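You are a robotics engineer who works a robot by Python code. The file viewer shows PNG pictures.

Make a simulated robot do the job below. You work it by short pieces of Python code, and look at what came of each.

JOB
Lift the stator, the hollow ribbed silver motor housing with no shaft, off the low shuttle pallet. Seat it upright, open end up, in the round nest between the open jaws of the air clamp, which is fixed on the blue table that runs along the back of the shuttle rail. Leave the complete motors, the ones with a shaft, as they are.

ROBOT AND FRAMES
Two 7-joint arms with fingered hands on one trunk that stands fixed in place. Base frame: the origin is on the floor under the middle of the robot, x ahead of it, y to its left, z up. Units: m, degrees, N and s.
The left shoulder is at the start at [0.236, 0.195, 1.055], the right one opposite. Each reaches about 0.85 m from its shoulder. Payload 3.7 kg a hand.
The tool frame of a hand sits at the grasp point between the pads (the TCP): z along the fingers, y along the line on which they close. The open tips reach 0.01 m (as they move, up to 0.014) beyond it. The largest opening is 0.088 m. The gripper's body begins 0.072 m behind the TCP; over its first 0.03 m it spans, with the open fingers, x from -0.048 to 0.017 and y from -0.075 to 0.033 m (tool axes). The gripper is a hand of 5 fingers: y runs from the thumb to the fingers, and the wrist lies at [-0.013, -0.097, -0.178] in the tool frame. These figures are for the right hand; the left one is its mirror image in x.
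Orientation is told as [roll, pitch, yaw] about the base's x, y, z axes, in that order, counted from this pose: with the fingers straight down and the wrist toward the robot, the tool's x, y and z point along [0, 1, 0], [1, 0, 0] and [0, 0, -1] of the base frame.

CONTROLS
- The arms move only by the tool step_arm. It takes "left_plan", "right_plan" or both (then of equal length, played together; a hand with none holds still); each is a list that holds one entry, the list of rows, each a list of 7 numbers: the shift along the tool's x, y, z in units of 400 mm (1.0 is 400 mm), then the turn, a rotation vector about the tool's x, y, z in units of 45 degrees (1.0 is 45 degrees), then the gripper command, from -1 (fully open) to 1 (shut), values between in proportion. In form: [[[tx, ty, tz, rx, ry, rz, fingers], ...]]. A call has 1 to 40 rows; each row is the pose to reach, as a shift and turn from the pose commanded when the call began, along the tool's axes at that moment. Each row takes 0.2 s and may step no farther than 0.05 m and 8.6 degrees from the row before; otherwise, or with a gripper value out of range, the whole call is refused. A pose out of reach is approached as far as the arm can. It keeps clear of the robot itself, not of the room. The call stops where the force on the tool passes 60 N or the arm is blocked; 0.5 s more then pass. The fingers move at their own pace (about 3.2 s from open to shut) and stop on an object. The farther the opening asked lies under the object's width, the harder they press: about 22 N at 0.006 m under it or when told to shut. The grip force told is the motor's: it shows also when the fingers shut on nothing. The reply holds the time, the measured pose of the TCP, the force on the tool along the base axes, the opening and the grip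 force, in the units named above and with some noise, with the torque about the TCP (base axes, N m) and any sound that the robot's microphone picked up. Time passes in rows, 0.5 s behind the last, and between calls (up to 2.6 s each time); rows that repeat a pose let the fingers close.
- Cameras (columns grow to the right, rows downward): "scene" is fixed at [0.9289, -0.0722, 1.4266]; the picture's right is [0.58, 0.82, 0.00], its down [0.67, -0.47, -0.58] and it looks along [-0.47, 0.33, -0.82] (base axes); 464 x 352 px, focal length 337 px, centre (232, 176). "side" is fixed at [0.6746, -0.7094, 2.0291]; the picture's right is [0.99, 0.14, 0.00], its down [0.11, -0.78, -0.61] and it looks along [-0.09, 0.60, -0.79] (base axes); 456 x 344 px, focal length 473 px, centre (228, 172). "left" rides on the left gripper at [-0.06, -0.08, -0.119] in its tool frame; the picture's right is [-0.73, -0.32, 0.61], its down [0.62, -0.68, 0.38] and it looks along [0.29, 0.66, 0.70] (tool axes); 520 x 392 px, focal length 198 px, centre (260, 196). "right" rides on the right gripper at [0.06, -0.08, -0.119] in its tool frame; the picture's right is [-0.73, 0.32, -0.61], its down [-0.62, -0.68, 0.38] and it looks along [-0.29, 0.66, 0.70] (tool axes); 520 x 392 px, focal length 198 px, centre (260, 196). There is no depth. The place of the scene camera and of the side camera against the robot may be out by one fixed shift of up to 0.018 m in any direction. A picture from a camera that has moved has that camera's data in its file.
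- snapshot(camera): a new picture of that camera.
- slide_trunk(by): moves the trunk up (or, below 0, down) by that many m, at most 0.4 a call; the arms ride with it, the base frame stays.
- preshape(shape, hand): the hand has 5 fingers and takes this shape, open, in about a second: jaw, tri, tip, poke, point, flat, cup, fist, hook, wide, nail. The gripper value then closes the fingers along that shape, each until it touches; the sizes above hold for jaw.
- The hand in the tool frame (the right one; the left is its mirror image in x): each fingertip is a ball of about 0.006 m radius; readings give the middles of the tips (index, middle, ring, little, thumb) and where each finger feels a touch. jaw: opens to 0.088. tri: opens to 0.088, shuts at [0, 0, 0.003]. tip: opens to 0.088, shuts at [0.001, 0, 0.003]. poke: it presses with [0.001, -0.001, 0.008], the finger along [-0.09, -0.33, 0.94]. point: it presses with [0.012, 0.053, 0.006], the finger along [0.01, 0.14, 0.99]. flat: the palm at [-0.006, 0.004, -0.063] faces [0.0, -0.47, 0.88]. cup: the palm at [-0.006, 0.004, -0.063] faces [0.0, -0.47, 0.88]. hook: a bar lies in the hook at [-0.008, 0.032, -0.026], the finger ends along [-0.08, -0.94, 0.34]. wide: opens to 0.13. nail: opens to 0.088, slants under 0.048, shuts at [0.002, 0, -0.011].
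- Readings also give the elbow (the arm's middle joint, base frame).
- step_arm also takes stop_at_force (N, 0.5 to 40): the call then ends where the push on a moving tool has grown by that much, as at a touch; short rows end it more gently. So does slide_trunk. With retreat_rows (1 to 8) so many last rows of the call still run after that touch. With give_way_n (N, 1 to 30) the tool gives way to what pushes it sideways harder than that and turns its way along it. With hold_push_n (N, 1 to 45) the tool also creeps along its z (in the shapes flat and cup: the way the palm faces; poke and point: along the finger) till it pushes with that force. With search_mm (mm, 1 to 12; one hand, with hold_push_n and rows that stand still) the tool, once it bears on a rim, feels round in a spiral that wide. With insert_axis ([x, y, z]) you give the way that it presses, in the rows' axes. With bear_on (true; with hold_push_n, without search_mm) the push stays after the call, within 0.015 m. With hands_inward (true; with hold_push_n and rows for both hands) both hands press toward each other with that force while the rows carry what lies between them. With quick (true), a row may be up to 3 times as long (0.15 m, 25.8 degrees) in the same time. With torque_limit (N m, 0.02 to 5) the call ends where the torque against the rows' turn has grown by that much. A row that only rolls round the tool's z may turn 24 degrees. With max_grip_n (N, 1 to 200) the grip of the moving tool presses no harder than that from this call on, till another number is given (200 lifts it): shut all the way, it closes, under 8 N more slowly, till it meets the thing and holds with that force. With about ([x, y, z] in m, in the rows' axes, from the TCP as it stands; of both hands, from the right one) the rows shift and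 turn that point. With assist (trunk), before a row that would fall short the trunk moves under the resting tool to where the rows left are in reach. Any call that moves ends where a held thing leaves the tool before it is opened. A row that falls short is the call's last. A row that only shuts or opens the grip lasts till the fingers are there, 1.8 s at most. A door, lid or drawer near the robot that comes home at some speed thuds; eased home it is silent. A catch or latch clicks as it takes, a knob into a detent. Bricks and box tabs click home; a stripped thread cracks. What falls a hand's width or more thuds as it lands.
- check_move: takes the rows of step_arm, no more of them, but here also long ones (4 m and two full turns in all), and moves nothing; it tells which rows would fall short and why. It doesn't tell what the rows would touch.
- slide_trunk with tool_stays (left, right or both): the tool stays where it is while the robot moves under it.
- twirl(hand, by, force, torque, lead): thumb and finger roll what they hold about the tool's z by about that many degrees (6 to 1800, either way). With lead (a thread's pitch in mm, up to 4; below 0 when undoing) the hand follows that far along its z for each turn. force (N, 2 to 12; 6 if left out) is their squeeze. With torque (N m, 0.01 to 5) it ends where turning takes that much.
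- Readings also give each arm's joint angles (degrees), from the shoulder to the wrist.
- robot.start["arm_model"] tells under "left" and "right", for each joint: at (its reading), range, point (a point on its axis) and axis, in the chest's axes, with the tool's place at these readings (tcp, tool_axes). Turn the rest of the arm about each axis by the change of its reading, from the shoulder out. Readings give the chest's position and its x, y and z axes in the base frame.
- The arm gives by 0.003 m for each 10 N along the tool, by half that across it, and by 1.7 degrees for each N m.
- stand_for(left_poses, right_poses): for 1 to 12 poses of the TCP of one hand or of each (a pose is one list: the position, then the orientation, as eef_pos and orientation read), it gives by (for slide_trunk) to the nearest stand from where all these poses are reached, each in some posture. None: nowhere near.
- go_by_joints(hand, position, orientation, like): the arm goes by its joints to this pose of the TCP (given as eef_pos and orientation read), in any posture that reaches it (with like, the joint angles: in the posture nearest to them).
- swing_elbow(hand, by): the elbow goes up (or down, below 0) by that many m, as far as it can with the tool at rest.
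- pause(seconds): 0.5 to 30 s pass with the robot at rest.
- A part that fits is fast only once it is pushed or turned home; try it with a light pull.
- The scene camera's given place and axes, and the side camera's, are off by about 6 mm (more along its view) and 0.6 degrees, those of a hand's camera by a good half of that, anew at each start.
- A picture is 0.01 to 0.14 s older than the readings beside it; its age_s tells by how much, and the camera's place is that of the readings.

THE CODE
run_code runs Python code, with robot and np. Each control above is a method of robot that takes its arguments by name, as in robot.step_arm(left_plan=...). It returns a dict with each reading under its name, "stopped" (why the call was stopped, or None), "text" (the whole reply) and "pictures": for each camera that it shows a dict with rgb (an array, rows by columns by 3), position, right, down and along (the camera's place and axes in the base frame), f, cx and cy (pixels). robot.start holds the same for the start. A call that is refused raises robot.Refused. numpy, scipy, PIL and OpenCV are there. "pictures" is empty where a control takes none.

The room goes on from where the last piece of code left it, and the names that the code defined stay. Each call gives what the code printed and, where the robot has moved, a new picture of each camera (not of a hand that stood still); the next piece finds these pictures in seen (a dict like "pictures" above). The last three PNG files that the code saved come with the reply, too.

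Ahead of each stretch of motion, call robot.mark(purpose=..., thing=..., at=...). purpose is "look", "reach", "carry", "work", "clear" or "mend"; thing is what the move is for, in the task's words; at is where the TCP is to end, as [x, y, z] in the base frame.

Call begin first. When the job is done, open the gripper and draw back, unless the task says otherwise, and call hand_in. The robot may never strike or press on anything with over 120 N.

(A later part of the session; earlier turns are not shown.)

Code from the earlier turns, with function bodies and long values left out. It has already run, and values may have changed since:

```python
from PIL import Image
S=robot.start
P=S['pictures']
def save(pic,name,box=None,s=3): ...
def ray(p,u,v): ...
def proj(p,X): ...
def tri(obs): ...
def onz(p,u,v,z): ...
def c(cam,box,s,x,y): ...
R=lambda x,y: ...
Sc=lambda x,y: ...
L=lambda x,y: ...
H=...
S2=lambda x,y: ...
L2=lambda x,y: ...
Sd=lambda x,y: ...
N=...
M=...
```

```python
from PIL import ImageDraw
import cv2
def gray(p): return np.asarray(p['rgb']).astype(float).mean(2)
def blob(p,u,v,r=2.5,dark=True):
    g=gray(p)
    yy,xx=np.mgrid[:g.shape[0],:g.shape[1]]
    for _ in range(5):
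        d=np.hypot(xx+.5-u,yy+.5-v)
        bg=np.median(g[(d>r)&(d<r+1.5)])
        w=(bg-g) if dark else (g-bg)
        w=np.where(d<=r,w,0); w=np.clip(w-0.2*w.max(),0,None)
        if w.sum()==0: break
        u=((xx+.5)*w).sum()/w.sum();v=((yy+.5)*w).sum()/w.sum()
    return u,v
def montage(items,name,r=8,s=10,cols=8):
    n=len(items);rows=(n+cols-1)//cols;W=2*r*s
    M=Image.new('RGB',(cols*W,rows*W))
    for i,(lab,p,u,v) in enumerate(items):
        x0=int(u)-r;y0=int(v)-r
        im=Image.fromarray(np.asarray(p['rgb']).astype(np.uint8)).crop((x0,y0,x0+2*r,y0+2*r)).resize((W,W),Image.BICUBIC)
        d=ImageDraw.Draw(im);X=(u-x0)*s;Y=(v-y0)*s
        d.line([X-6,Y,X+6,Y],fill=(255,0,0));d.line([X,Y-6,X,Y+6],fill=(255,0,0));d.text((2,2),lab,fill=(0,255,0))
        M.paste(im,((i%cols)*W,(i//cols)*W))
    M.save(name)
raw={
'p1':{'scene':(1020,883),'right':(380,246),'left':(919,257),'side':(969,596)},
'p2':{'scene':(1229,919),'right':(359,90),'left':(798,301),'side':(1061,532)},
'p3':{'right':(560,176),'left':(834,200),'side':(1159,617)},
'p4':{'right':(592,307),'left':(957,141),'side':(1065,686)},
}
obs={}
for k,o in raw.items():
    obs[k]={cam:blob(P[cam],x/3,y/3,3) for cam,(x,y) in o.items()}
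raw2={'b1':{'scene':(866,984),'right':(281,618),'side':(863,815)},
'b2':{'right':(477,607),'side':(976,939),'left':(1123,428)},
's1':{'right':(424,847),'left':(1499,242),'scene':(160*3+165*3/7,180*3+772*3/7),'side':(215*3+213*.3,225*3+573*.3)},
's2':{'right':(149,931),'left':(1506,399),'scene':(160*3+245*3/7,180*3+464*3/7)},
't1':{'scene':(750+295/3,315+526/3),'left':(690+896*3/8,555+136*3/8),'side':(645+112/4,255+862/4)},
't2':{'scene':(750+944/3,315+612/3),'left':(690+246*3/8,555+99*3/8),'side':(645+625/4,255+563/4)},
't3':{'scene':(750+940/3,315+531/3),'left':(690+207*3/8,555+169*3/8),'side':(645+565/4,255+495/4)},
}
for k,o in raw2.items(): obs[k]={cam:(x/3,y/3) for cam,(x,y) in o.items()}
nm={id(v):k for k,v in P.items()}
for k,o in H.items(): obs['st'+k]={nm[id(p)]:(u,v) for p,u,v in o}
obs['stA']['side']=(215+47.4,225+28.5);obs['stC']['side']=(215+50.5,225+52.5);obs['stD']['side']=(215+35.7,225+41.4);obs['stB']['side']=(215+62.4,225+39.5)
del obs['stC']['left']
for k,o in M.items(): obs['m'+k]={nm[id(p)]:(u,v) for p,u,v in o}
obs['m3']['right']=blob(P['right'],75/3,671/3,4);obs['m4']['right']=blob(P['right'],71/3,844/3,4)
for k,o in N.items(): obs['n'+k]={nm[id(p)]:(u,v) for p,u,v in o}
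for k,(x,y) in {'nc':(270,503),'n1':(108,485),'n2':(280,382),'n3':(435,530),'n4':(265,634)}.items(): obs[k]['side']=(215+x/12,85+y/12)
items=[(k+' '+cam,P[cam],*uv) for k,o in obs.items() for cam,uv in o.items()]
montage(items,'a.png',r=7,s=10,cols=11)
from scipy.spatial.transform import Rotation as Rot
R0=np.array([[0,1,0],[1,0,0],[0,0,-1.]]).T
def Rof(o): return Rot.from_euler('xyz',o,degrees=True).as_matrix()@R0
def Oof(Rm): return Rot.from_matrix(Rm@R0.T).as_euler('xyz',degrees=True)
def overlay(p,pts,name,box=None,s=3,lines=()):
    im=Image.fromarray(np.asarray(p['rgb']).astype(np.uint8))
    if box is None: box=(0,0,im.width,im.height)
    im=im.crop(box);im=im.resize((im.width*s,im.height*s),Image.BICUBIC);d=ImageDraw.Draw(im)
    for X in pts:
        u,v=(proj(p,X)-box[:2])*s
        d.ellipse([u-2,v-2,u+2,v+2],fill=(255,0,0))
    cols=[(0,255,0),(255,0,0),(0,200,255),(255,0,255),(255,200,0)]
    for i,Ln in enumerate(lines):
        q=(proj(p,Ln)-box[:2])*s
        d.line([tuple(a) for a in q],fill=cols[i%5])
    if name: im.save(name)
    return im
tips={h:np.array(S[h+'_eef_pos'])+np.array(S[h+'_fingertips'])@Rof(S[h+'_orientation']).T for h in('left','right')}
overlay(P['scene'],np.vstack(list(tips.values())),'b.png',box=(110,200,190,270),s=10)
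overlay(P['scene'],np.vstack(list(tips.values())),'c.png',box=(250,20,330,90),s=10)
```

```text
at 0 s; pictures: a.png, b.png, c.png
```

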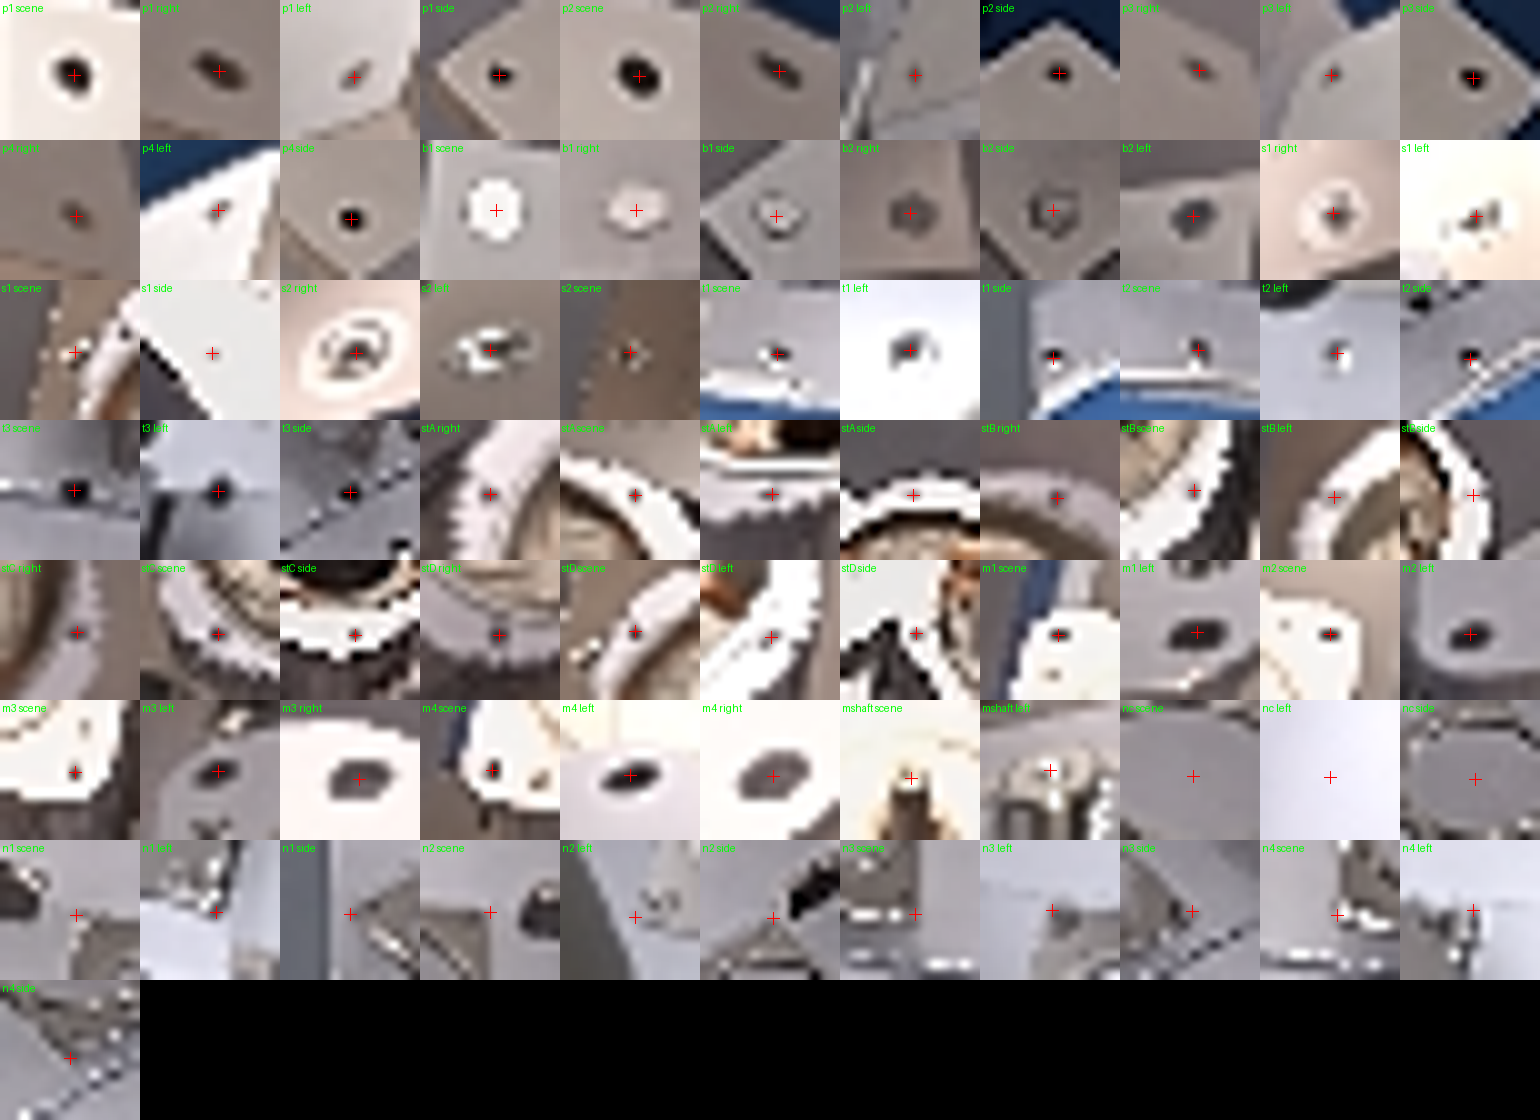

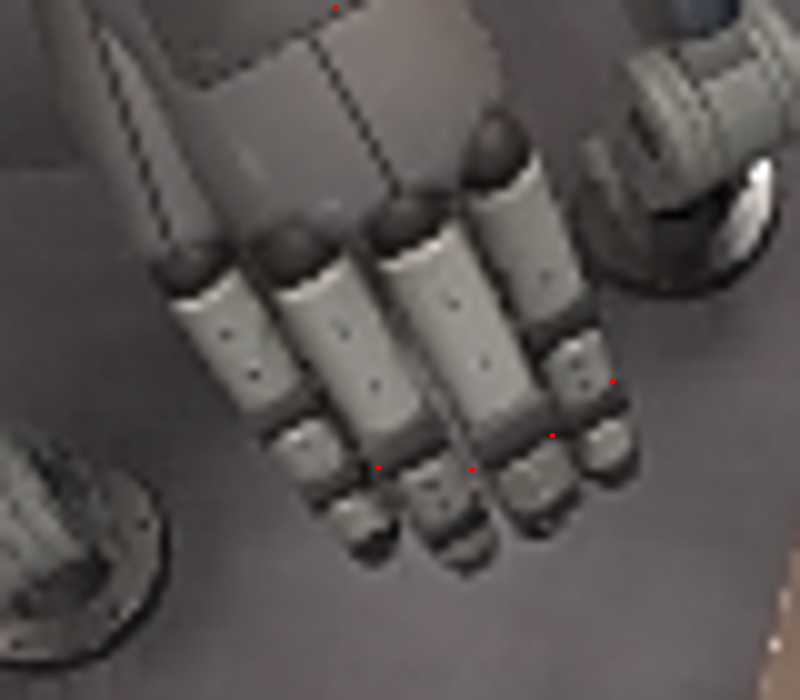

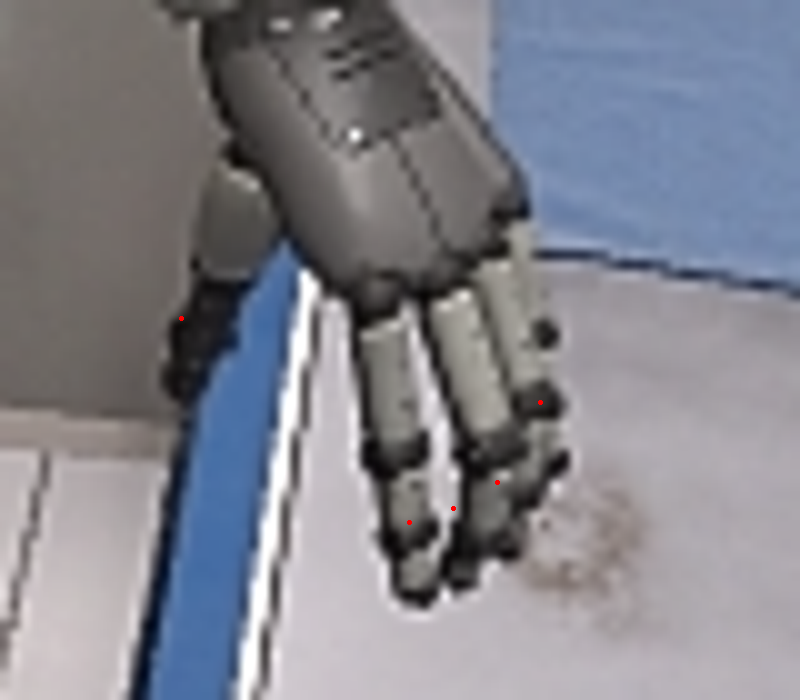

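```python
from scipy.optimize import least_squares
del obs['s1']['side']; del obs['stB']['side']
ctrl=[('scene',tips['right'][i],110+x/10,200+y/10,1.0) for i,(x,y) in enumerate([(610,462),(543,512),(467,550),(372,543)])]
ctrl+=[('scene',tips['left'][i],250+x/10,20+y/10,1.0) for i,(x,y) in {0:(415,585),1:(460,572),2:(503,545),4:(183,380)}.items()]
cams=['scene','side','left','right']
def corr(p,d):
    # d: shift and turn in the camera's own axes
    A=np.stack([p['right'],p['down'],p['along']],1)
    U,_,Vt=np.linalg.svd(A);A=U@Vt
    B=A@Rot.from_rotvec(d[3:]).as_matrix()
    q=dict(p);q['position']=p['position']+A@d[:3];q['right'],q['down'],q['along']=B.T
    return q
keys=list(obs)
X0=np.array([tri([(P[cm],*uv) for cm,uv in obs[k].items()])[0] for k in keys])
sig={'scene':[.011]*3+[np.radians(.45)]*3,'side':[.011]*3+[np.radians(.45)]*3,'left':[.0025]*3+[np.radians(.28)]*3,'right':[.0025]*3+[np.radians(.28)]*3}
def res(x):
    D=x[:24].reshape(4,6);X=x[24:].reshape(-1,3)
    C={cm:corr(P[cm],D[i]) for i,cm in enumerate(cams)}
    r=[]
    for i,k in enumerate(keys):
        for cm,uv in obs[k].items(): r+=list((proj(C[cm],X[i])-uv)/(0.7 if k[0]=='n' else 0.3))
    for cm,Xc,u,v,s in ctrl: r+=list((proj(C[cm],Xc)-(u,v))/s)
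    for i,cm in enumerate(cams): r+=list(D[i]/sig[cm])
    return np.array(r)
sol=least_squares(res,np.r_[np.zeros(24),X0.ravel()],loss='soft_l1',x_scale=0.01)
D=sol.x[:24].reshape(4,6);Xs=dict(zip(keys,sol.x[24:].reshape(-1,3)))
cov=np.linalg.inv(sol.jac.T@sol.jac);sd=np.sqrt(np.diag(cov))
print(np.sqrt(np.mean(sol.fun**2)))
C={cm:corr(P[cm],D[i]) for i,cm in enumerate(cams)}
DD={cm:D[i] for i,cm in enumerate(cams)}
for i,cm in enumerate(cams): print(cm,C[cm]['position']-P[cm]['position'],np.degrees(D[i,3:]))
for i,k in enumerate(keys): print(k,Xs[k],sd[24+3*i:27+3*i])
overlay(C['right'],tips['right'],'a.png',box=(190,150,350,350),s=5)
overlay(C['left'],tips['left'],'b.png',box=(180,150,340,350),s=5)
overlay(C['side'],tips['right'],'c.png',box=(215,185,285,250),s=10)
```

```text
0.4408507577121204
scene [-0.0049  0.0071  0.0055] [ 0.3859 -0.2657 -0.1851]
side [-0.0088  0.0059 -0.0085] [-0.3136  0.2898  0.0782]
left [ 0.0031  0.0037 -0.0012] [-0.3825  0.0506  0.0801]
right [0.0008 0.001  0.    ] [0.295  0.049  0.0558]
p1 [0.8764 0.2761 0.6298] [0.0019 0.0017 0.0031]
p2 [0.9874 0.3865 0.6295] [0.0022 0.0023 0.0035]
p3 [1.0973 0.2756 0.6299] [0.0028 0.0022 0.0038]
p4 [0.9858 0.1659 0.6304] [0.0024 0.0018 0.0035]
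b1 [0.8153 0.2774 0.0166] [0.0039 0.0036 0.0087]
b2 [0.9878 0.1049 0.018 ] [0.0042 0.0028 0.0076]
s1 [ 0.604  -0.0098  0.4653] [0.0022 0.0016 0.0035]
s2 [0.5058 0.0862 0.4628] [0.0023 0.0016 0.0032]
t1 [0.5028 0.4131 0.6341] [0.0019 0.0018 0.0026]
t2 [0.6517 0.5631 0.6333] [0.0019 0.0025 0.003 ]
t3 [0.6304 0.5812 0.6425] [0.0019 0.0026 0.0029]
stA [0.6824 0.0465 0.5996] [0.0018 0.0013 0.0029]
stB [0.7348 0.0143 0.5998] [0.0019 0.0013 0.003 ]
stC [ 0.7018 -0.0381  0.5996] [0.0019 0.0014 0.003 ]
stD [ 0.6498 -0.0057  0.5998] [0.0018 0.0013 0.0028]
m1 [0.4749 0.1698 0.6123] [0.0019 0.0013 0.0025]
m2 [0.5267 0.2214 0.6124] [0.0019 0.0014 0.0026]
m3 [0.5777 0.1702 0.6126] [0.0018 0.0013 0.0025]
m4 [0.5262 0.1187 0.6125] [0.0018 0.0013 0.0025]
mshaft [0.5276 0.1691 0.6461] [0.0018 0.0013 0.0024]
nc [0.5362 0.5542 0.6539] [0.0023 0.0028 0.0035]
n1 [0.4817 0.5571 0.6522] [0.0023 0.0029 0.0036]
n2 [0.5325 0.6077 0.6548] [0.0023 0.0032 0.0037]
n3 [0.5891 0.5495 0.6533] [0.0023 0.0028 0.0034]
n4 [0.5404 0.4983 0.6534] [0.0022 0.0025 0.0034]
at 0 s; pictures: a.png, b.png, c.png
```

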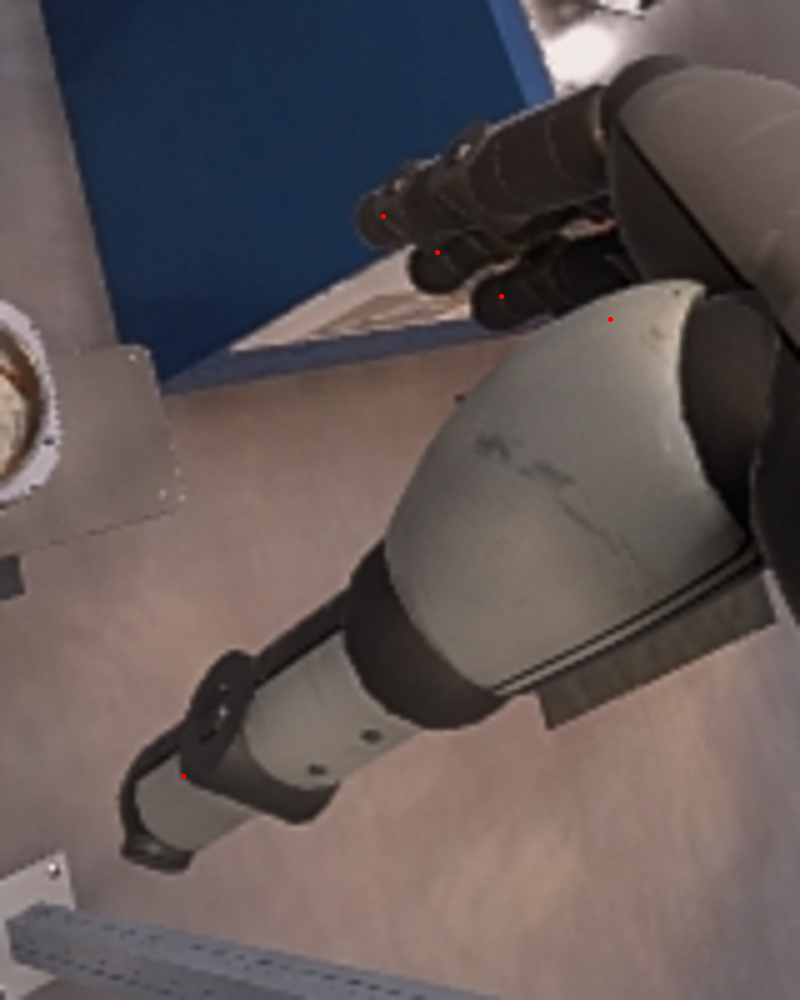

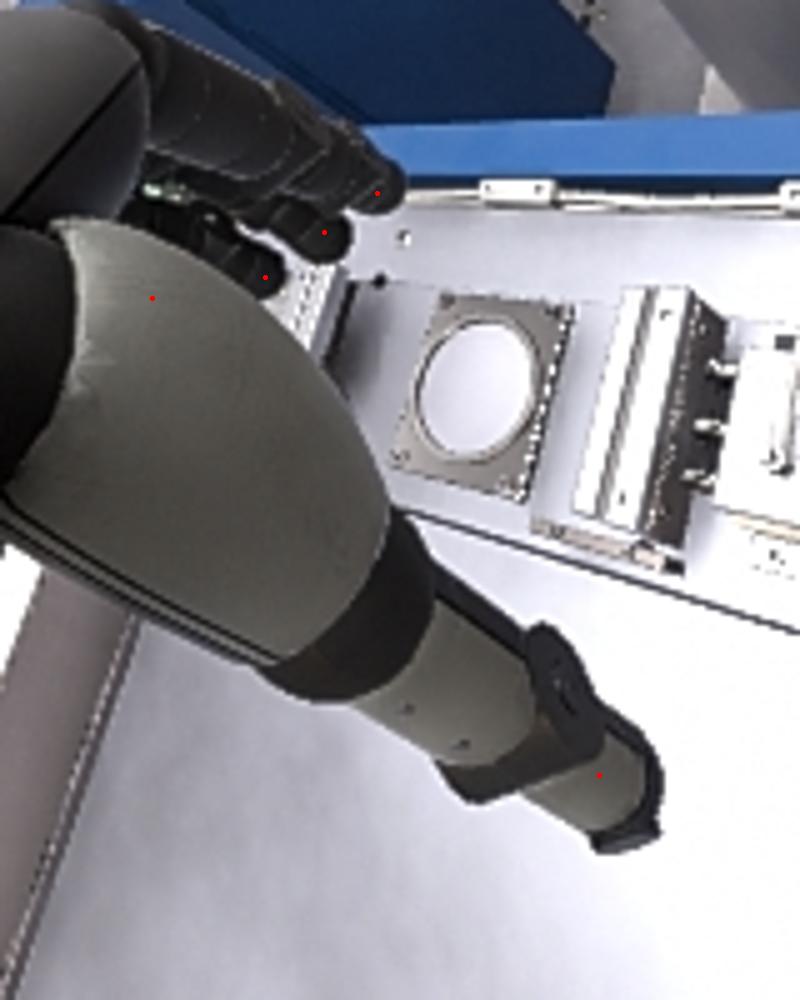

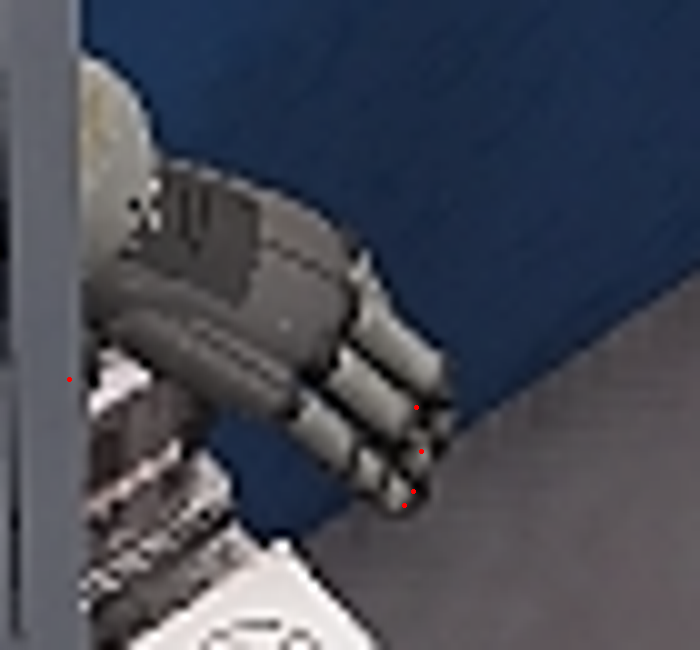

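```python
eu=np.array([1,1,0])/np.sqrt(2); ev=np.array([-1,1,0])/np.sqrt(2); ez=np.array([0,0,1.])
def rect(p,cen,a=eu,b=ev,half=0.06,n=480,grid=0.01,halfb=None):
    hb=halfb or half; m=int(n*hb/half)
    s=(np.arange(n)+.5)/n*2*half-half; t=hb-(np.arange(m)+.5)/m*2*hb
    X=np.asarray(cen)+s[None,:,None]*a+t[:,None,None]*b
    uv=(proj(p,X)-.5).astype(np.float32)
    im=cv2.remap(np.asarray(p['rgb']).astype(np.uint8),uv[...,0],uv[...,1],cv2.INTER_CUBIC)
    im=Image.fromarray(im);d=ImageDraw.Draw(im)
    k=int(half/grid+1e-6);kb=int(hb/grid+1e-6)
    for i in range(-k,k+1):
        for j in range(-kb,kb+1):
            x=n/2+i*grid/half*n/2;y=m/2+j*grid/half*n/2
            d.ellipse([x-1,y-1,x+1,y+1],fill=(255,0,0) if i==0 or j==0 else (0,220,0))
    return im
def hcat(ims,name,cols=None):
    cols=cols or len(ims);w=max(i.width for i in ims);h=max(i.height for i in ims)
    Mm=Image.new('RGB',(w*cols,h*((len(ims)+cols-1)//cols)))
    for i,im in enumerate(ims): Mm.paste(im,((i%cols)*w,(i//cols)*h))
    Mm.save(name)
st=np.mean([Xs['st'+k] for k in 'ABCD'],0);print(st)
hcat([rect(C[cm],st,n=600) for cm in cams],'a.png',2)
ne=np.array([0.536,0.554,0.652])
hcat([rect(C[cm],ne,half=0.12,halfb=0.07,n=780) for cm in cams[:3]],'b.png',2)
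hcat([rect(C['left'],st+ev*0.04-ez*0.06,-eu,ez,half=0.06,halfb=0.1),rect(C['side'],st-ev*0.04-ez*0.06,eu,ez,half=0.06,halfb=0.1),rect(C['scene'],st-ev*0.04-ez*0.06,eu,ez,half=0.06,halfb=0.1)],'c.png')
```

```text
[0.6922 0.0042 0.5997]
at 0 s; pictures: a.png, b.png, c.png
```

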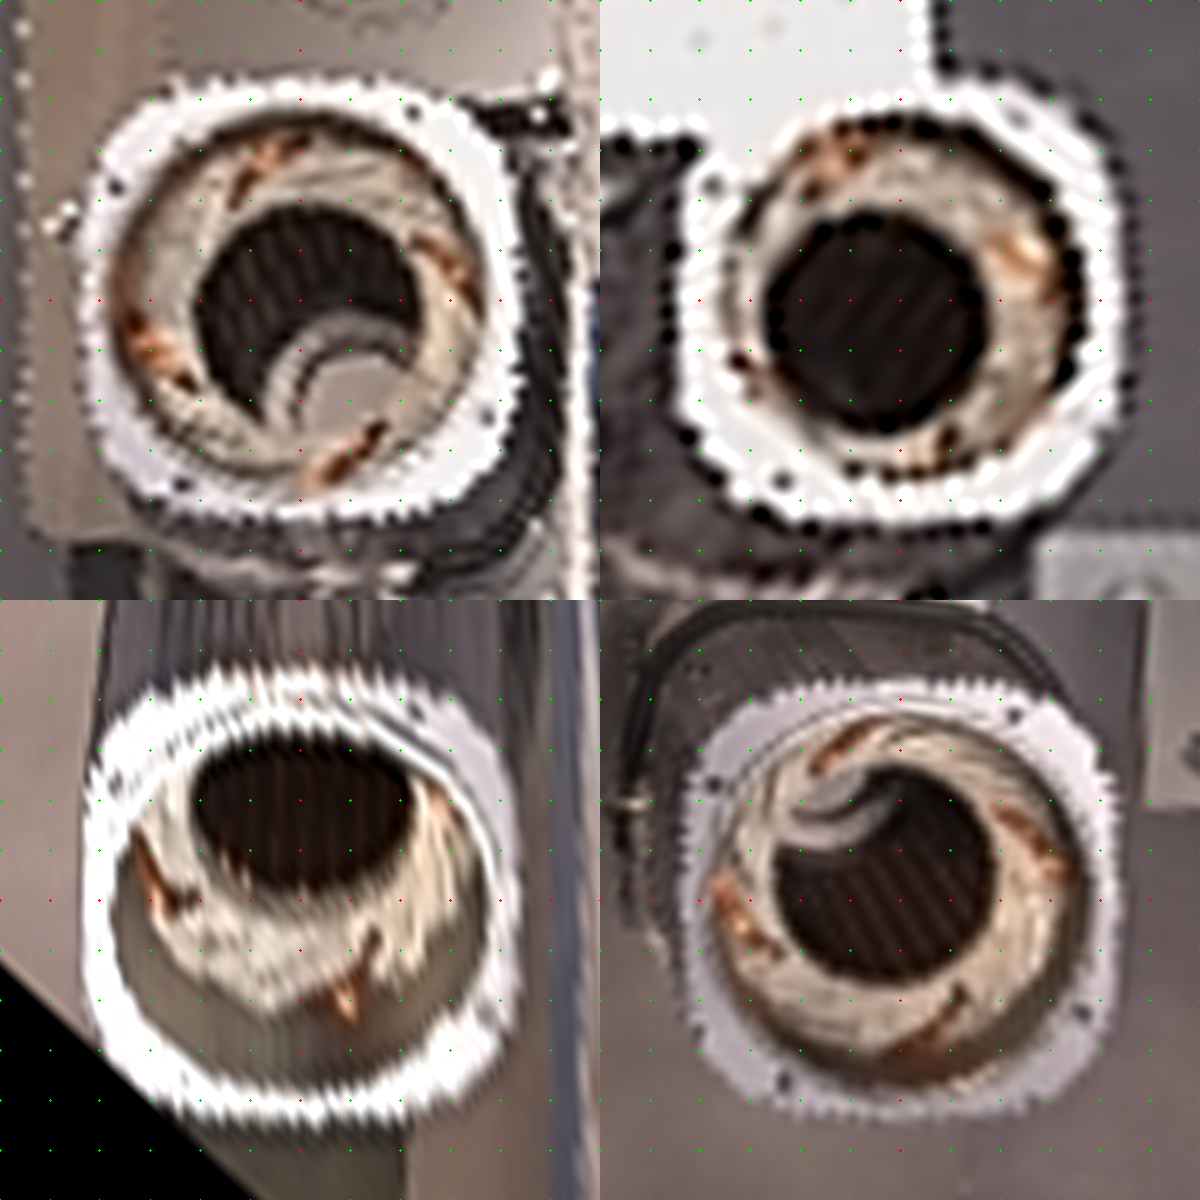

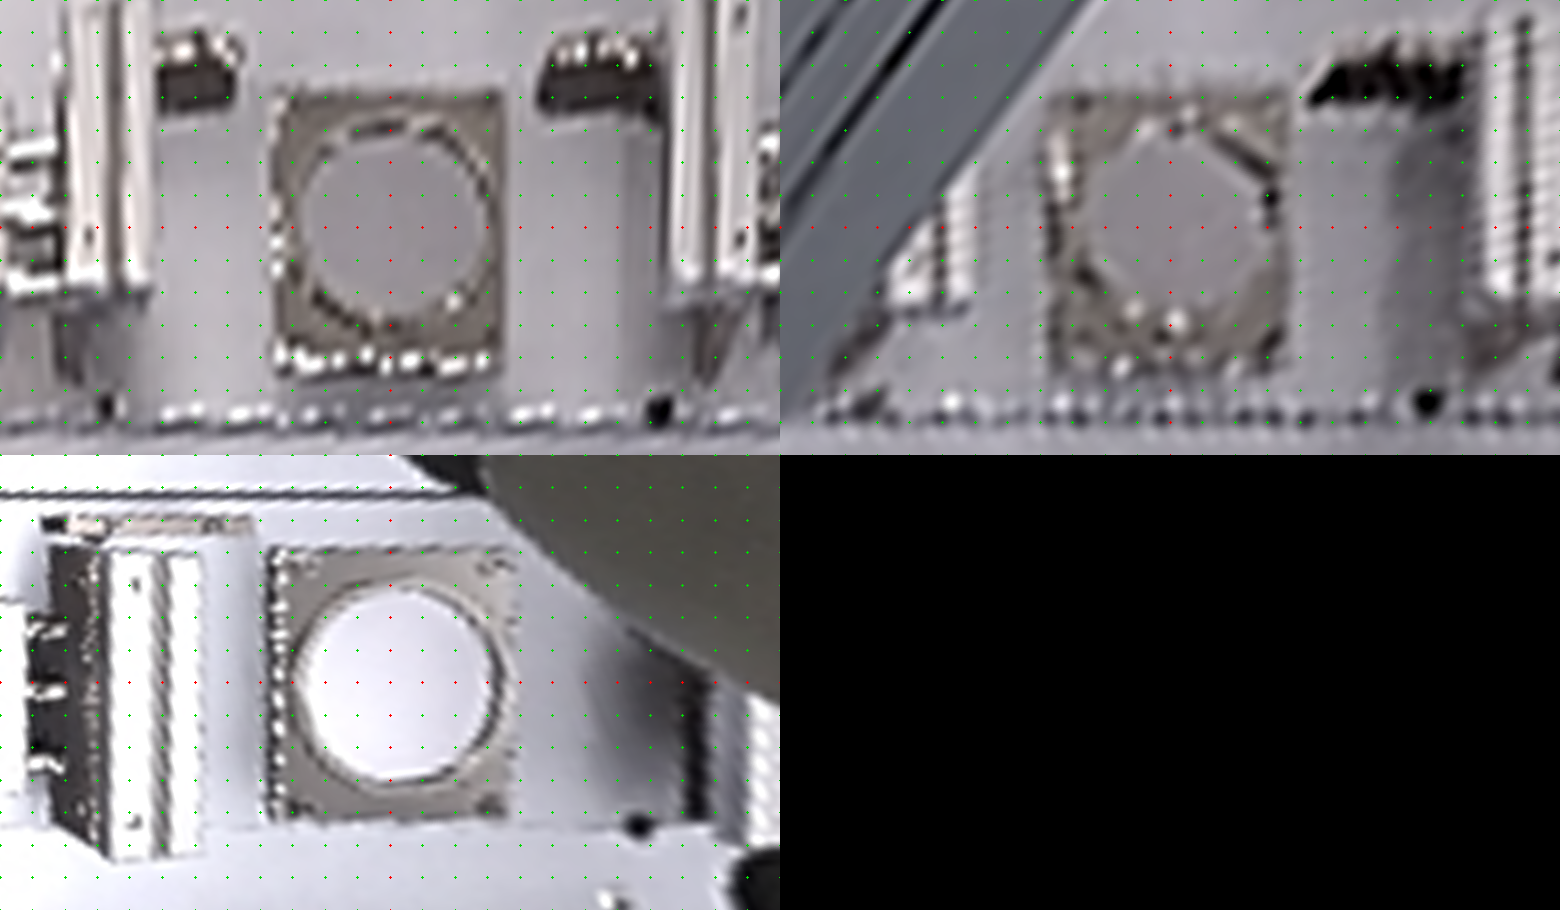

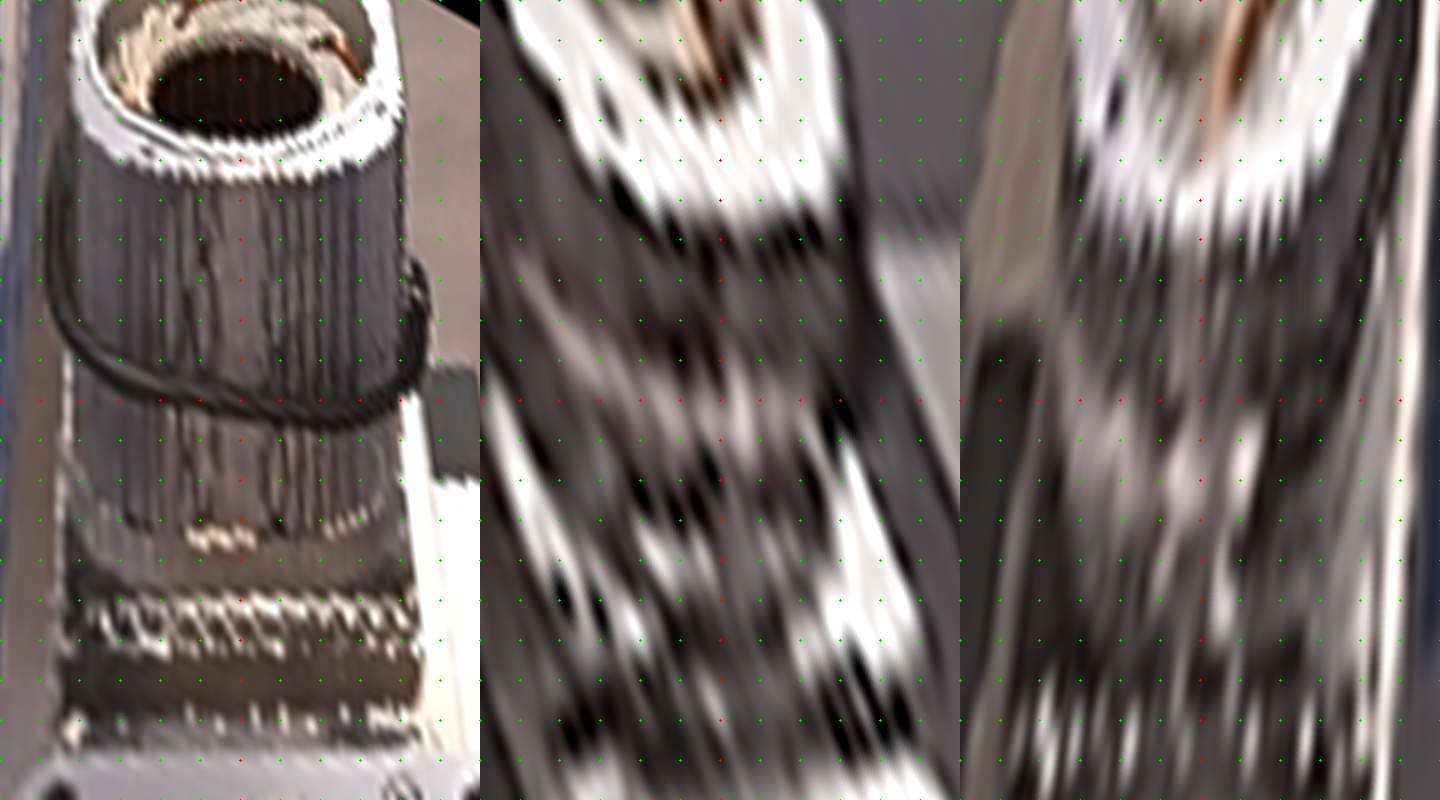

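```python
print('post foot',onz(C['right'],583/3,1010/3,0.01))
for y1 in(-45,45):
  for y2 in (-45,45):
    print(y1,y2,robot.stand_for(left_poses=[[.692,.004,.575,0,0,y1],[.692,.004,.82,0,0,y1],[.536,.554,.82,0,0,y2],[.536,.554,.73,0,0,y2]])['text'])
print(robot.stand_for(right_poses=[[.692,.004,.575,0,0,45],[.536,.554,.73,0,0,45]])['text'])
def rows_to(p0,R_0,poses,g):
    out=[]
    gs=g if hasattr(g,'__len__') else [g]*len(poses)
    for (p,Rm),gg in zip(poses,gs):
        out.append([*(R_0.T@(np.asarray(p)-p0)/0.4),*(Rot.from_matrix(R_0.T@Rm).as_rotvec(degrees=True)/45),gg])
    return [[[float(a) for a in r] for r in out]]
pL=np.array(S['left_eef_pos']);RL=Rof(S['left_orientation']);pR=np.array(S['right_eef_pos']);RR=Rof(S['right_orientation'])
for y1,y2 in((-45,-45),(-45,45),(45,45)):
    r=robot.check_move(left_plan=rows_to(pL,RL,[([.62,.15,.76],Rof([0,0,y1])),([.692,.004,.68],Rof([0,0,y1])),([.692,.004,.575],Rof([0,0,y1])),([.692,.004,.72],Rof([0,0,y1])),([.536,.554,.84],Rof([0,0,y2])),([.536,.554,.73],Rof([0,0,y2]))],-1))
    print(y1,y2,r)
print(robot.check_move(right_plan=rows_to(pR,RR,[([.48,-.25,.88],RR)],-1)))
```

```text
post foot [ 0.5919 -0.3671  0.01  ]
-45 -45 by: 0.0
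-45 45 by: 0.0
45 -45 by: None
45 45 by: None
by: None
-45 -45 {'stopped': None, 'text': 'left hand would fall short: row 1 (row 1: joint 4 at its end (1 is at the shoulder); short by 0.322 m and 35.0 degrees; another posture of the arm reaches the last pose; with assist the robot looks for a place from which the rows are in reach)\nleft fingertips at the last pose, as now bent (base frame): [[0.568, 0.516, 0.728], [0.578, 0.525, 0.727], [0.588, 0.535, 0.73], [0.596, 0.546, 0.746], [0.501, 0.59, 0.729]]', 'left hand would fall short': 'row 1 (row 1: joint 4 at its end (1 is at the shoulder); short by 0.322 m and 35.0 degrees; another posture of the arm reaches the last pose; with assist the robot looks for a place from which the rows are in reach)', 'left fingertips at the last pose, as now bent (base frame)': [[0.568, 0.516, 0.728], [0.578, 0.525, 0.727], [0.588, 0.535, 0.73], [0.596, 0.546, 0.746], [0.501, 0.59, 0.729]], 'pictures': {}}
-45 45 {'stopped': None, 'text': 'left hand would fall short: row 1 (row 1: joint 4 at its end (1 is at the shoulder); short by 0.322 m and 35.0 degrees; another posture of the arm reaches the last pose; with assist the robot looks for a place from which the rows are in reach)\nleft fingertips at the last pose, as now bent (base frame): [[0.575, 0.585, 0.728], [0.565, 0.596, 0.727], [0.555, 0.606, 0.73], [0.545, 0.614, 0.746], [0.501, 0.519, 0.729]]', 'left hand would fall short': 'row 1 (row 1: joint 4 at its end (1 is at the shoulder); short by 0.322 m and 35.0 degrees; another posture of the arm reaches the last pose; with assist the robot looks for a place from which the rows are in reach)', 'left fingertips at the last pose, as now bent (base frame)': [[0.575, 0.585, 0.728], [0.565, 0.596, 0.727], [0.555, 0.606, 0.73], [0.545, 0.614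, 0.746], [0.501, 0.519, 0.729]], 'pictures': {}}
45 45 {'stopped': None, 'text': 'left hand would fall short: row 1, 2, 3, 4, 5 (row 1: joint 4 at its end (1 is at the shoulder); short by 0.37 m and 41.0 degrees; another posture of the arm reaches the last pose; with assist the robot looks for a place from which the rows are in reach)\nleft fingertips at the last pose, as now bent (base frame): [[0.575, 0.585, 0.728], [0.565, 0.596, 0.727], [0.555, 0.606, 0.73], [0.545, 0.614, 0.746], [0.501, 0.519, 0.729]]', 'left hand would fall short': 'row 1, 2, 3, 4, 5 (row 1: joint 4 at its end (1 is at the shoulder); short by 0.37 m and 41.0 degrees; another posture of the arm reaches the last pose; with assist the robot looks for a place from which the rows are in reach)', 'left fingertips at the last pose, as now bent (base frame)': [[0.575, 0.585, 0.728], [0.565, 0.596, 0.727], [0.555, 0.606, 0.73], [0.545, 0.614, 0.746], [0.501, 0.519, 0.729]], 'pictures': {}}
{'stopped': None, 'text': 'right hand would fall short: row 1 (row 1: joint 4 at its end (1 is at the shoulder); short by 0.188 m and 0.0 degrees; the last pose is in reach with the trunk moved by 0.1 m; with assist the robot looks for a place from which the rows are in reach)\nright fingertips at the last pose, as now bent (base frame): [[0.529, -0.245, 0.878], [0.53, -0.259, 0.877], [0.53, -0.273, 0.881], [0.528, -0.286, 0.897], [0.43, -0.25, 0.88]]', 'right hand would fall short': 'row 1 (row 1: joint 4 at its end (1 is at the shoulder); short by 0.188 m and 0.0 degrees; the last pose is in reach with the trunk moved by 0.1 m; with assist the robot looks for a place from which the rows are in reach)', 'right fingertips at the last pose, as now bent (base frame)': [[0.529, -0.245, 0.878], [0.53, -0.259, 0.877], [0.53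, -0.273, 0.881], [0.528, -0.286, 0.897], [0.43, -0.25, 0.88]], 'pictures': {}}
at 0 s; pictures: scene, side
```

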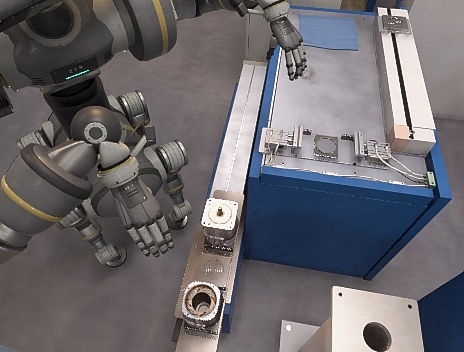

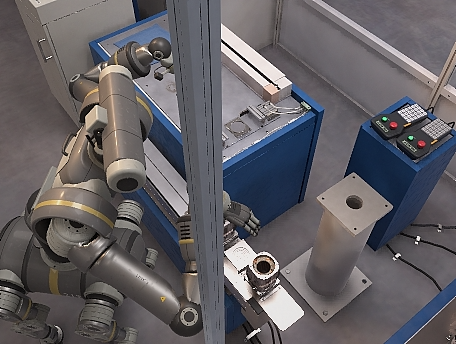

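```python
hcat([rect(C['left'],pL+RL@np.array([0,0,-0.04]),RL[:,1],-RL[:,2],half=0.09,n=720),rect(C['scene'],pL+RL@np.array([-0.003,0,-0.04]),RL[:,1],-RL[:,2],half=0.09,n=720)],'a.png')
from scipy.special import comb
def bez(Pts,t):
    Pts=np.array(Pts,float);n=len(Pts)-1
    return sum(comb(n,i)*(t**i*(1-t)**(n-i))[:,None]*Pts[i] for i in range(n+1))
def path(Pts,Ra,Rb,n,rot=(0,1),ease=True):
    d=bez(Pts,np.linspace(0,1,600));s=np.r_[0,np.cumsum(np.linalg.norm(np.diff(d,axis=0),axis=1))]
    t=np.arange(1,n+1)/n; e=(0.5-0.5*np.cos(np.pi*t)) if ease else t
    ps=np.stack([np.interp(e*s[-1],s,d[:,i]) for i in range(3)],1)
    rv=Rot.from_matrix(Rb@Ra.T).as_rotvec()
    f=np.clip((e-rot[0])/(rot[1]-rot[0]),0,1);f=f*f*(3-2*f)
    return [(p,Rot.from_rotvec(rv*k).as_matrix()@Ra) for p,k in zip(ps,f)]
Rg=Rof([0,0,-45])
pre=st+np.array([0,0,0.05])-0.005*eu
pp=path([pL,[.64,.49,.86],[.72,.22,.69],pre],RL,Rg,24,rot=(0.1,0.9))
print(robot.check_move(left_plan=rows_to(pL,RL,pp+[(pre-[0,0,.08],Rg)],-1))['text'])
rh=np.vstack([tips['right'],[pR+RR@np.array(a) for a in([.06,-.08,-.119],[-.013,-.097,-.178],[-.01,0,-.08])]])
for p,Rm in pp:
    w=p+Rm@np.array([.013,-.097,-.178]);cm=p+Rm@np.array([-.06,-.08,-.119])
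    print(p,round(Oof(Rm)[2]),'sh',round(np.linalg.norm(w-[.236,.195,1.055]),3),'wrist-rh',np.linalg.norm(rh-w,axis=1).min().round(3),'cam-rh',np.linalg.norm(rh-cm,axis=1).min().round(3))
```

```text
every row is in reach
left fingertips at the last pose, as now bent (base frame): [[0.72, -0.037, 0.568], [0.731, -0.028, 0.567], [0.741, -0.018, 0.57], [0.748, -0.008, 0.586], [0.654, 0.036, 0.569]]
[0.39   0.4652 0.8819] 0 sh 0.289 wrist-rh 0.5 cam-rh 0.423
[0.3987 0.4659 0.8811] 0 sh 0.291 wrist-rh 0.496 cam-rh 0.419
[0.4131 0.4665 0.8793] 0 sh 0.295 wrist-rh 0.49 cam-rh 0.413
[0.4328 0.4662 0.8763] 0 sh 0.301 wrist-rh 0.481 cam-rh 0.404
[0.4573 0.464  0.8715] 0 sh 0.308 wrist-rh 0.469 cam-rh 0.392
[0.4856 0.4585 0.8643] 0 sh 0.317 wrist-rh 0.455 cam-rh 0.377
[0.5163 0.4483 0.8542] -2 sh 0.327 wrist-rh 0.437 cam-rh 0.361
[0.5476 0.4324 0.8411] -4 sh 0.338 wrist-rh 0.418 cam-rh 0.344
[0.5777 0.4106 0.8252] -8 sh 0.349 wrist-rh 0.397 cam-rh 0.325
[0.605  0.3833 0.8073] -12 sh 0.361 wrist-rh 0.374 cam-rh 0.306
[0.6288 0.3515 0.788 ] -17 sh 0.373 wrist-rh 0.351 cam-rh 0.288
[0.6486 0.3162 0.7683] -23 sh 0.385 wrist-rh 0.328 cam-rh 0.271
[0.6644 0.2789 0.7489] -28 sh 0.397 wrist-rh 0.306 cam-rh 0.256
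[0.6765 0.2405 0.7304] -33 sh 0.409 wrist-rh 0.285 cam-rh 0.244
[0.6852 0.2023 0.7135] -37 sh 0.421 wrist-rh 0.266 cam-rh 0.226
[0.6908 0.1653 0.6983] -41 sh 0.431 wrist-rh 0.248 cam-rh 0.2
[0.694  0.1303 0.6853] -43 sh 0.44 wrist-rh 0.22 cam-rh 0.177
[0.6951 0.0982 0.6745] -45 sh 0.448 wrist-rh 0.19 cam-rh 0.156
[0.6947 0.0697 0.666 ] -45 sh 0.454 wrist-rh 0.163 cam-rh 0.139
[0.6935 0.0455 0.6595] -45 sh 0.459 wrist-rh 0.141 cam-rh 0.127
[0.6918 0.0262 0.6549] -45 sh 0.463 wrist-rh 0.125 cam-rh 0.12
[0.6902 0.0121 0.6519] -45 sh 0.466 wrist-rh 0.113 cam-rh 0.115
[0.6891 0.0036 0.6502] -45 sh 0.468 wrist-rh 0.106 cam-rh 0.114
[0.6887 0.0007 0.6497] -45 sh 0.469 wrist-rh 0.104 cam-rh 0.113
at 0 s; pictures: scene, side, a.png
```

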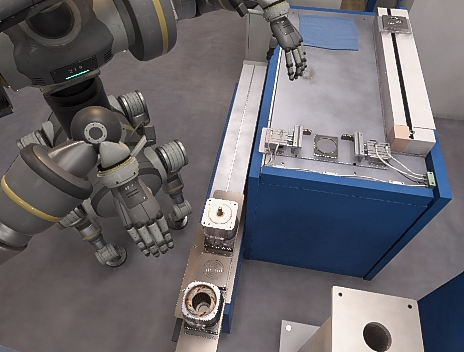

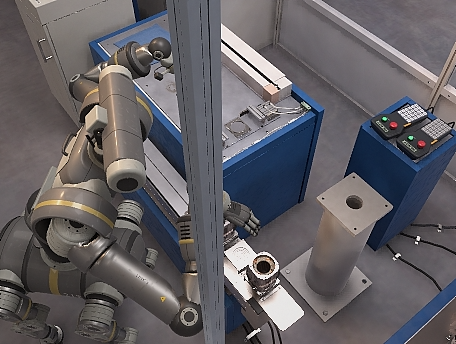

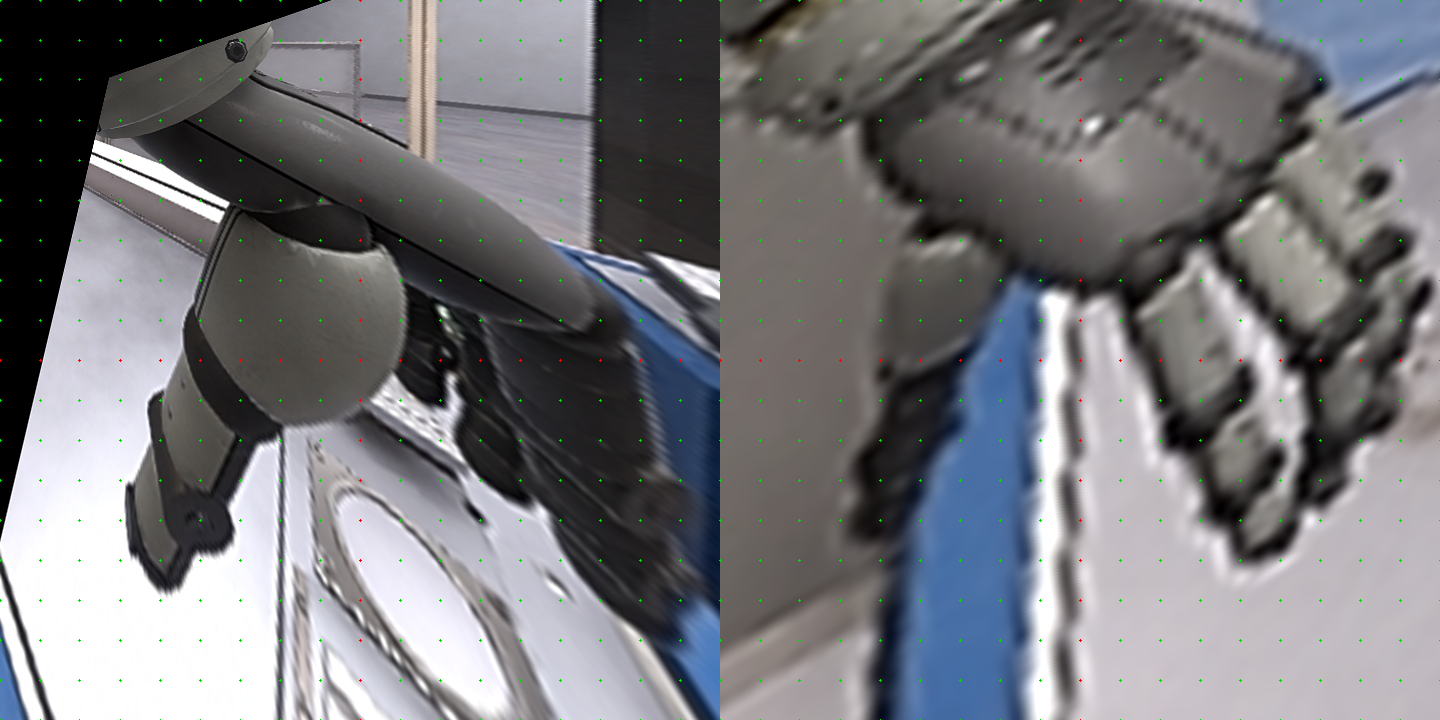

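```python
def show(r,h='left'):
    print('\n'.join(l for l in r['text'].split('\n') if not l.startswith('right_') or l.startswith(('right_eef','right_elbow','right_wrist'))))
pre=st+np.array([0,0,0.028])-0.005*eu+0.002*ev
pp=path([pL,[.64,.49,.86],[.72,.20,.68],pre],RL,Rg,24,rot=(0.1,0.9))
rows=rows_to(pL,RL,pp,-1)
chk=robot.check_move(left_plan=rows)['text'];print(chk)
assert chk.startswith('every row')
robot.mark(purpose='reach',thing='stator',at=[float(a) for a in pre-[0,0,.042]])
r=robot.preshape(shape='wide',hand='left');show(r)
r=robot.step_arm(left_plan=rows);show(r)
cmd=[pre.copy(),Rg.copy()];log=[r]
```

```text
every row is in reach
left fingertips at the last pose, as now bent (base frame): [[0.719, -0.036, 0.626], [0.729, -0.027, 0.625], [0.739, -0.017, 0.628], [0.747, -0.006, 0.644], [0.652, 0.038, 0.627]]
clock: 0.9
left_eef_pos: [0.3873, 0.4648, 0.8823]
left_orientation: [0.0, -0.1, 0.0]
left_wrist_force: [0.2, 0.5, -0.1]
left_moment: [-0.02, 0.03, 0.02]
left_opening: 0.1266
left_gripper_force: 0.0
left_shape: wide
left_fingertips: [[-0.0052, 0.0687, -0.0104], [0.009, 0.0684, -0.0103], [0.0236, 0.0678, -0.0108], [0.0376, 0.061, -0.0264], [0.0003, -0.0693, -0.0122]]
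left_joint angles: [-18.4, 36.0, 84.6, 137.7, 86.5, -81.6, -6.2]
left_elbow: [0.023, 0.4152, 0.9194]
right_eef_pos: [0.6079, -0.0178, 0.8731]
right_wrist_force: [0.3, 0.6, 0.3]
right_elbow: [0.5239, -0.3145, 0.9329]
trunk travel left (down, up): [-0.084, 0.331]
chest position: [0.22, 0.0007, 1.0676]
chest axes: [[0.7723, 0.0, -0.6352], [0.0, 1.0, 0.0], [0.6352, 0.0, 0.7723]]
clock: 6.8
left_eef_pos: [0.687, 0.0028, 0.6291]
left_orientation: [-0.1, 0.0, -44.8]
left_wrist_force: [0.0, 1.2, 0.4]
left_moment: [-0.01, 0.01, 0.04]
left_opening: 0.1294
left_gripper_force: 0.0
left_shape: wide
left_fingertips: [[-0.0047, 0.07, -0.0131], [0.0095, 0.0705, -0.011], [0.0225, 0.0709, -0.0141], [0.0376, 0.0642, -0.0297], [0.0002, -0.0712, -0.0139]]
left_joint angles: [64.5, 17.6, -42.6, 94.3, 31.4, -64.2, -2.2]
left_elbow: [0.3919, 0.2743, 0.7725]
right_eef_pos: [0.6079, -0.0178, 0.8732]
right_wrist_force: [0.3, -0.2, 0.7]
right_elbow: [0.5239, -0.3145, 0.9329]
left joints allow a turn about the tool's z of: [140.0, -140.0]
trunk travel left (down, up): [-0.084, 0.331]
chest position: [0.2196, 0.0007, 1.0681]
chest axes: [[0.7732, 0.0, -0.6341], [0.0, 1.0, 0.0], [0.6341, 0.0, 0.7732]]
at 7 s; pictures: scene, left, side
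```

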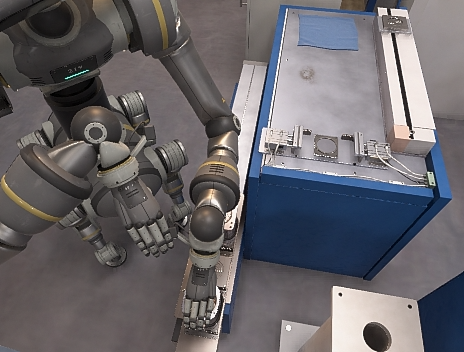

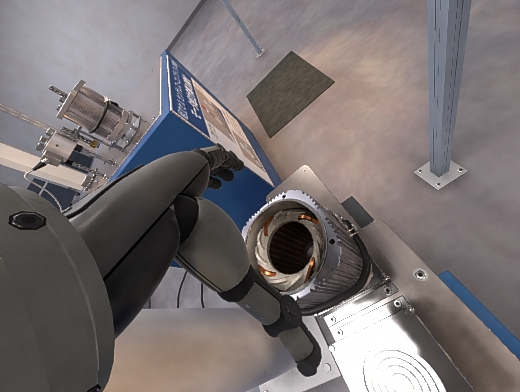

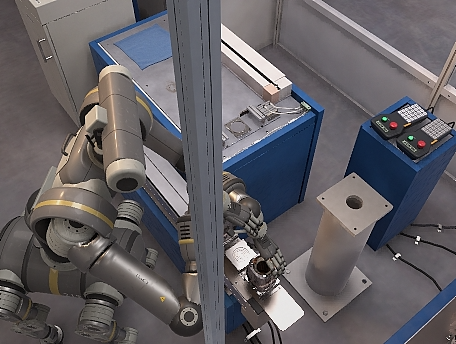

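```python
P1={k:robot.snapshot(camera=k)['pictures'][k] for k in cams}
C1={k:corr(P1[k],DD[k]) for k in cams}
save(P1['left'],'a.png',box=(220,150,470,392),s=5)
save(P1['right'],'b.png',box=(0,130,280,330),s=5)
hcat([rect(C1[cm],st,n=700,half=0.07) for cm in('left','right')],'c.png',2)
print(P1['left']['position'],P1['left']['along'])
```

```text
[0.5891 0.0156 0.7476] [ 0.6671 -0.2571 -0.6991]
at 7 s; pictures: a.png, b.png, c.png
```

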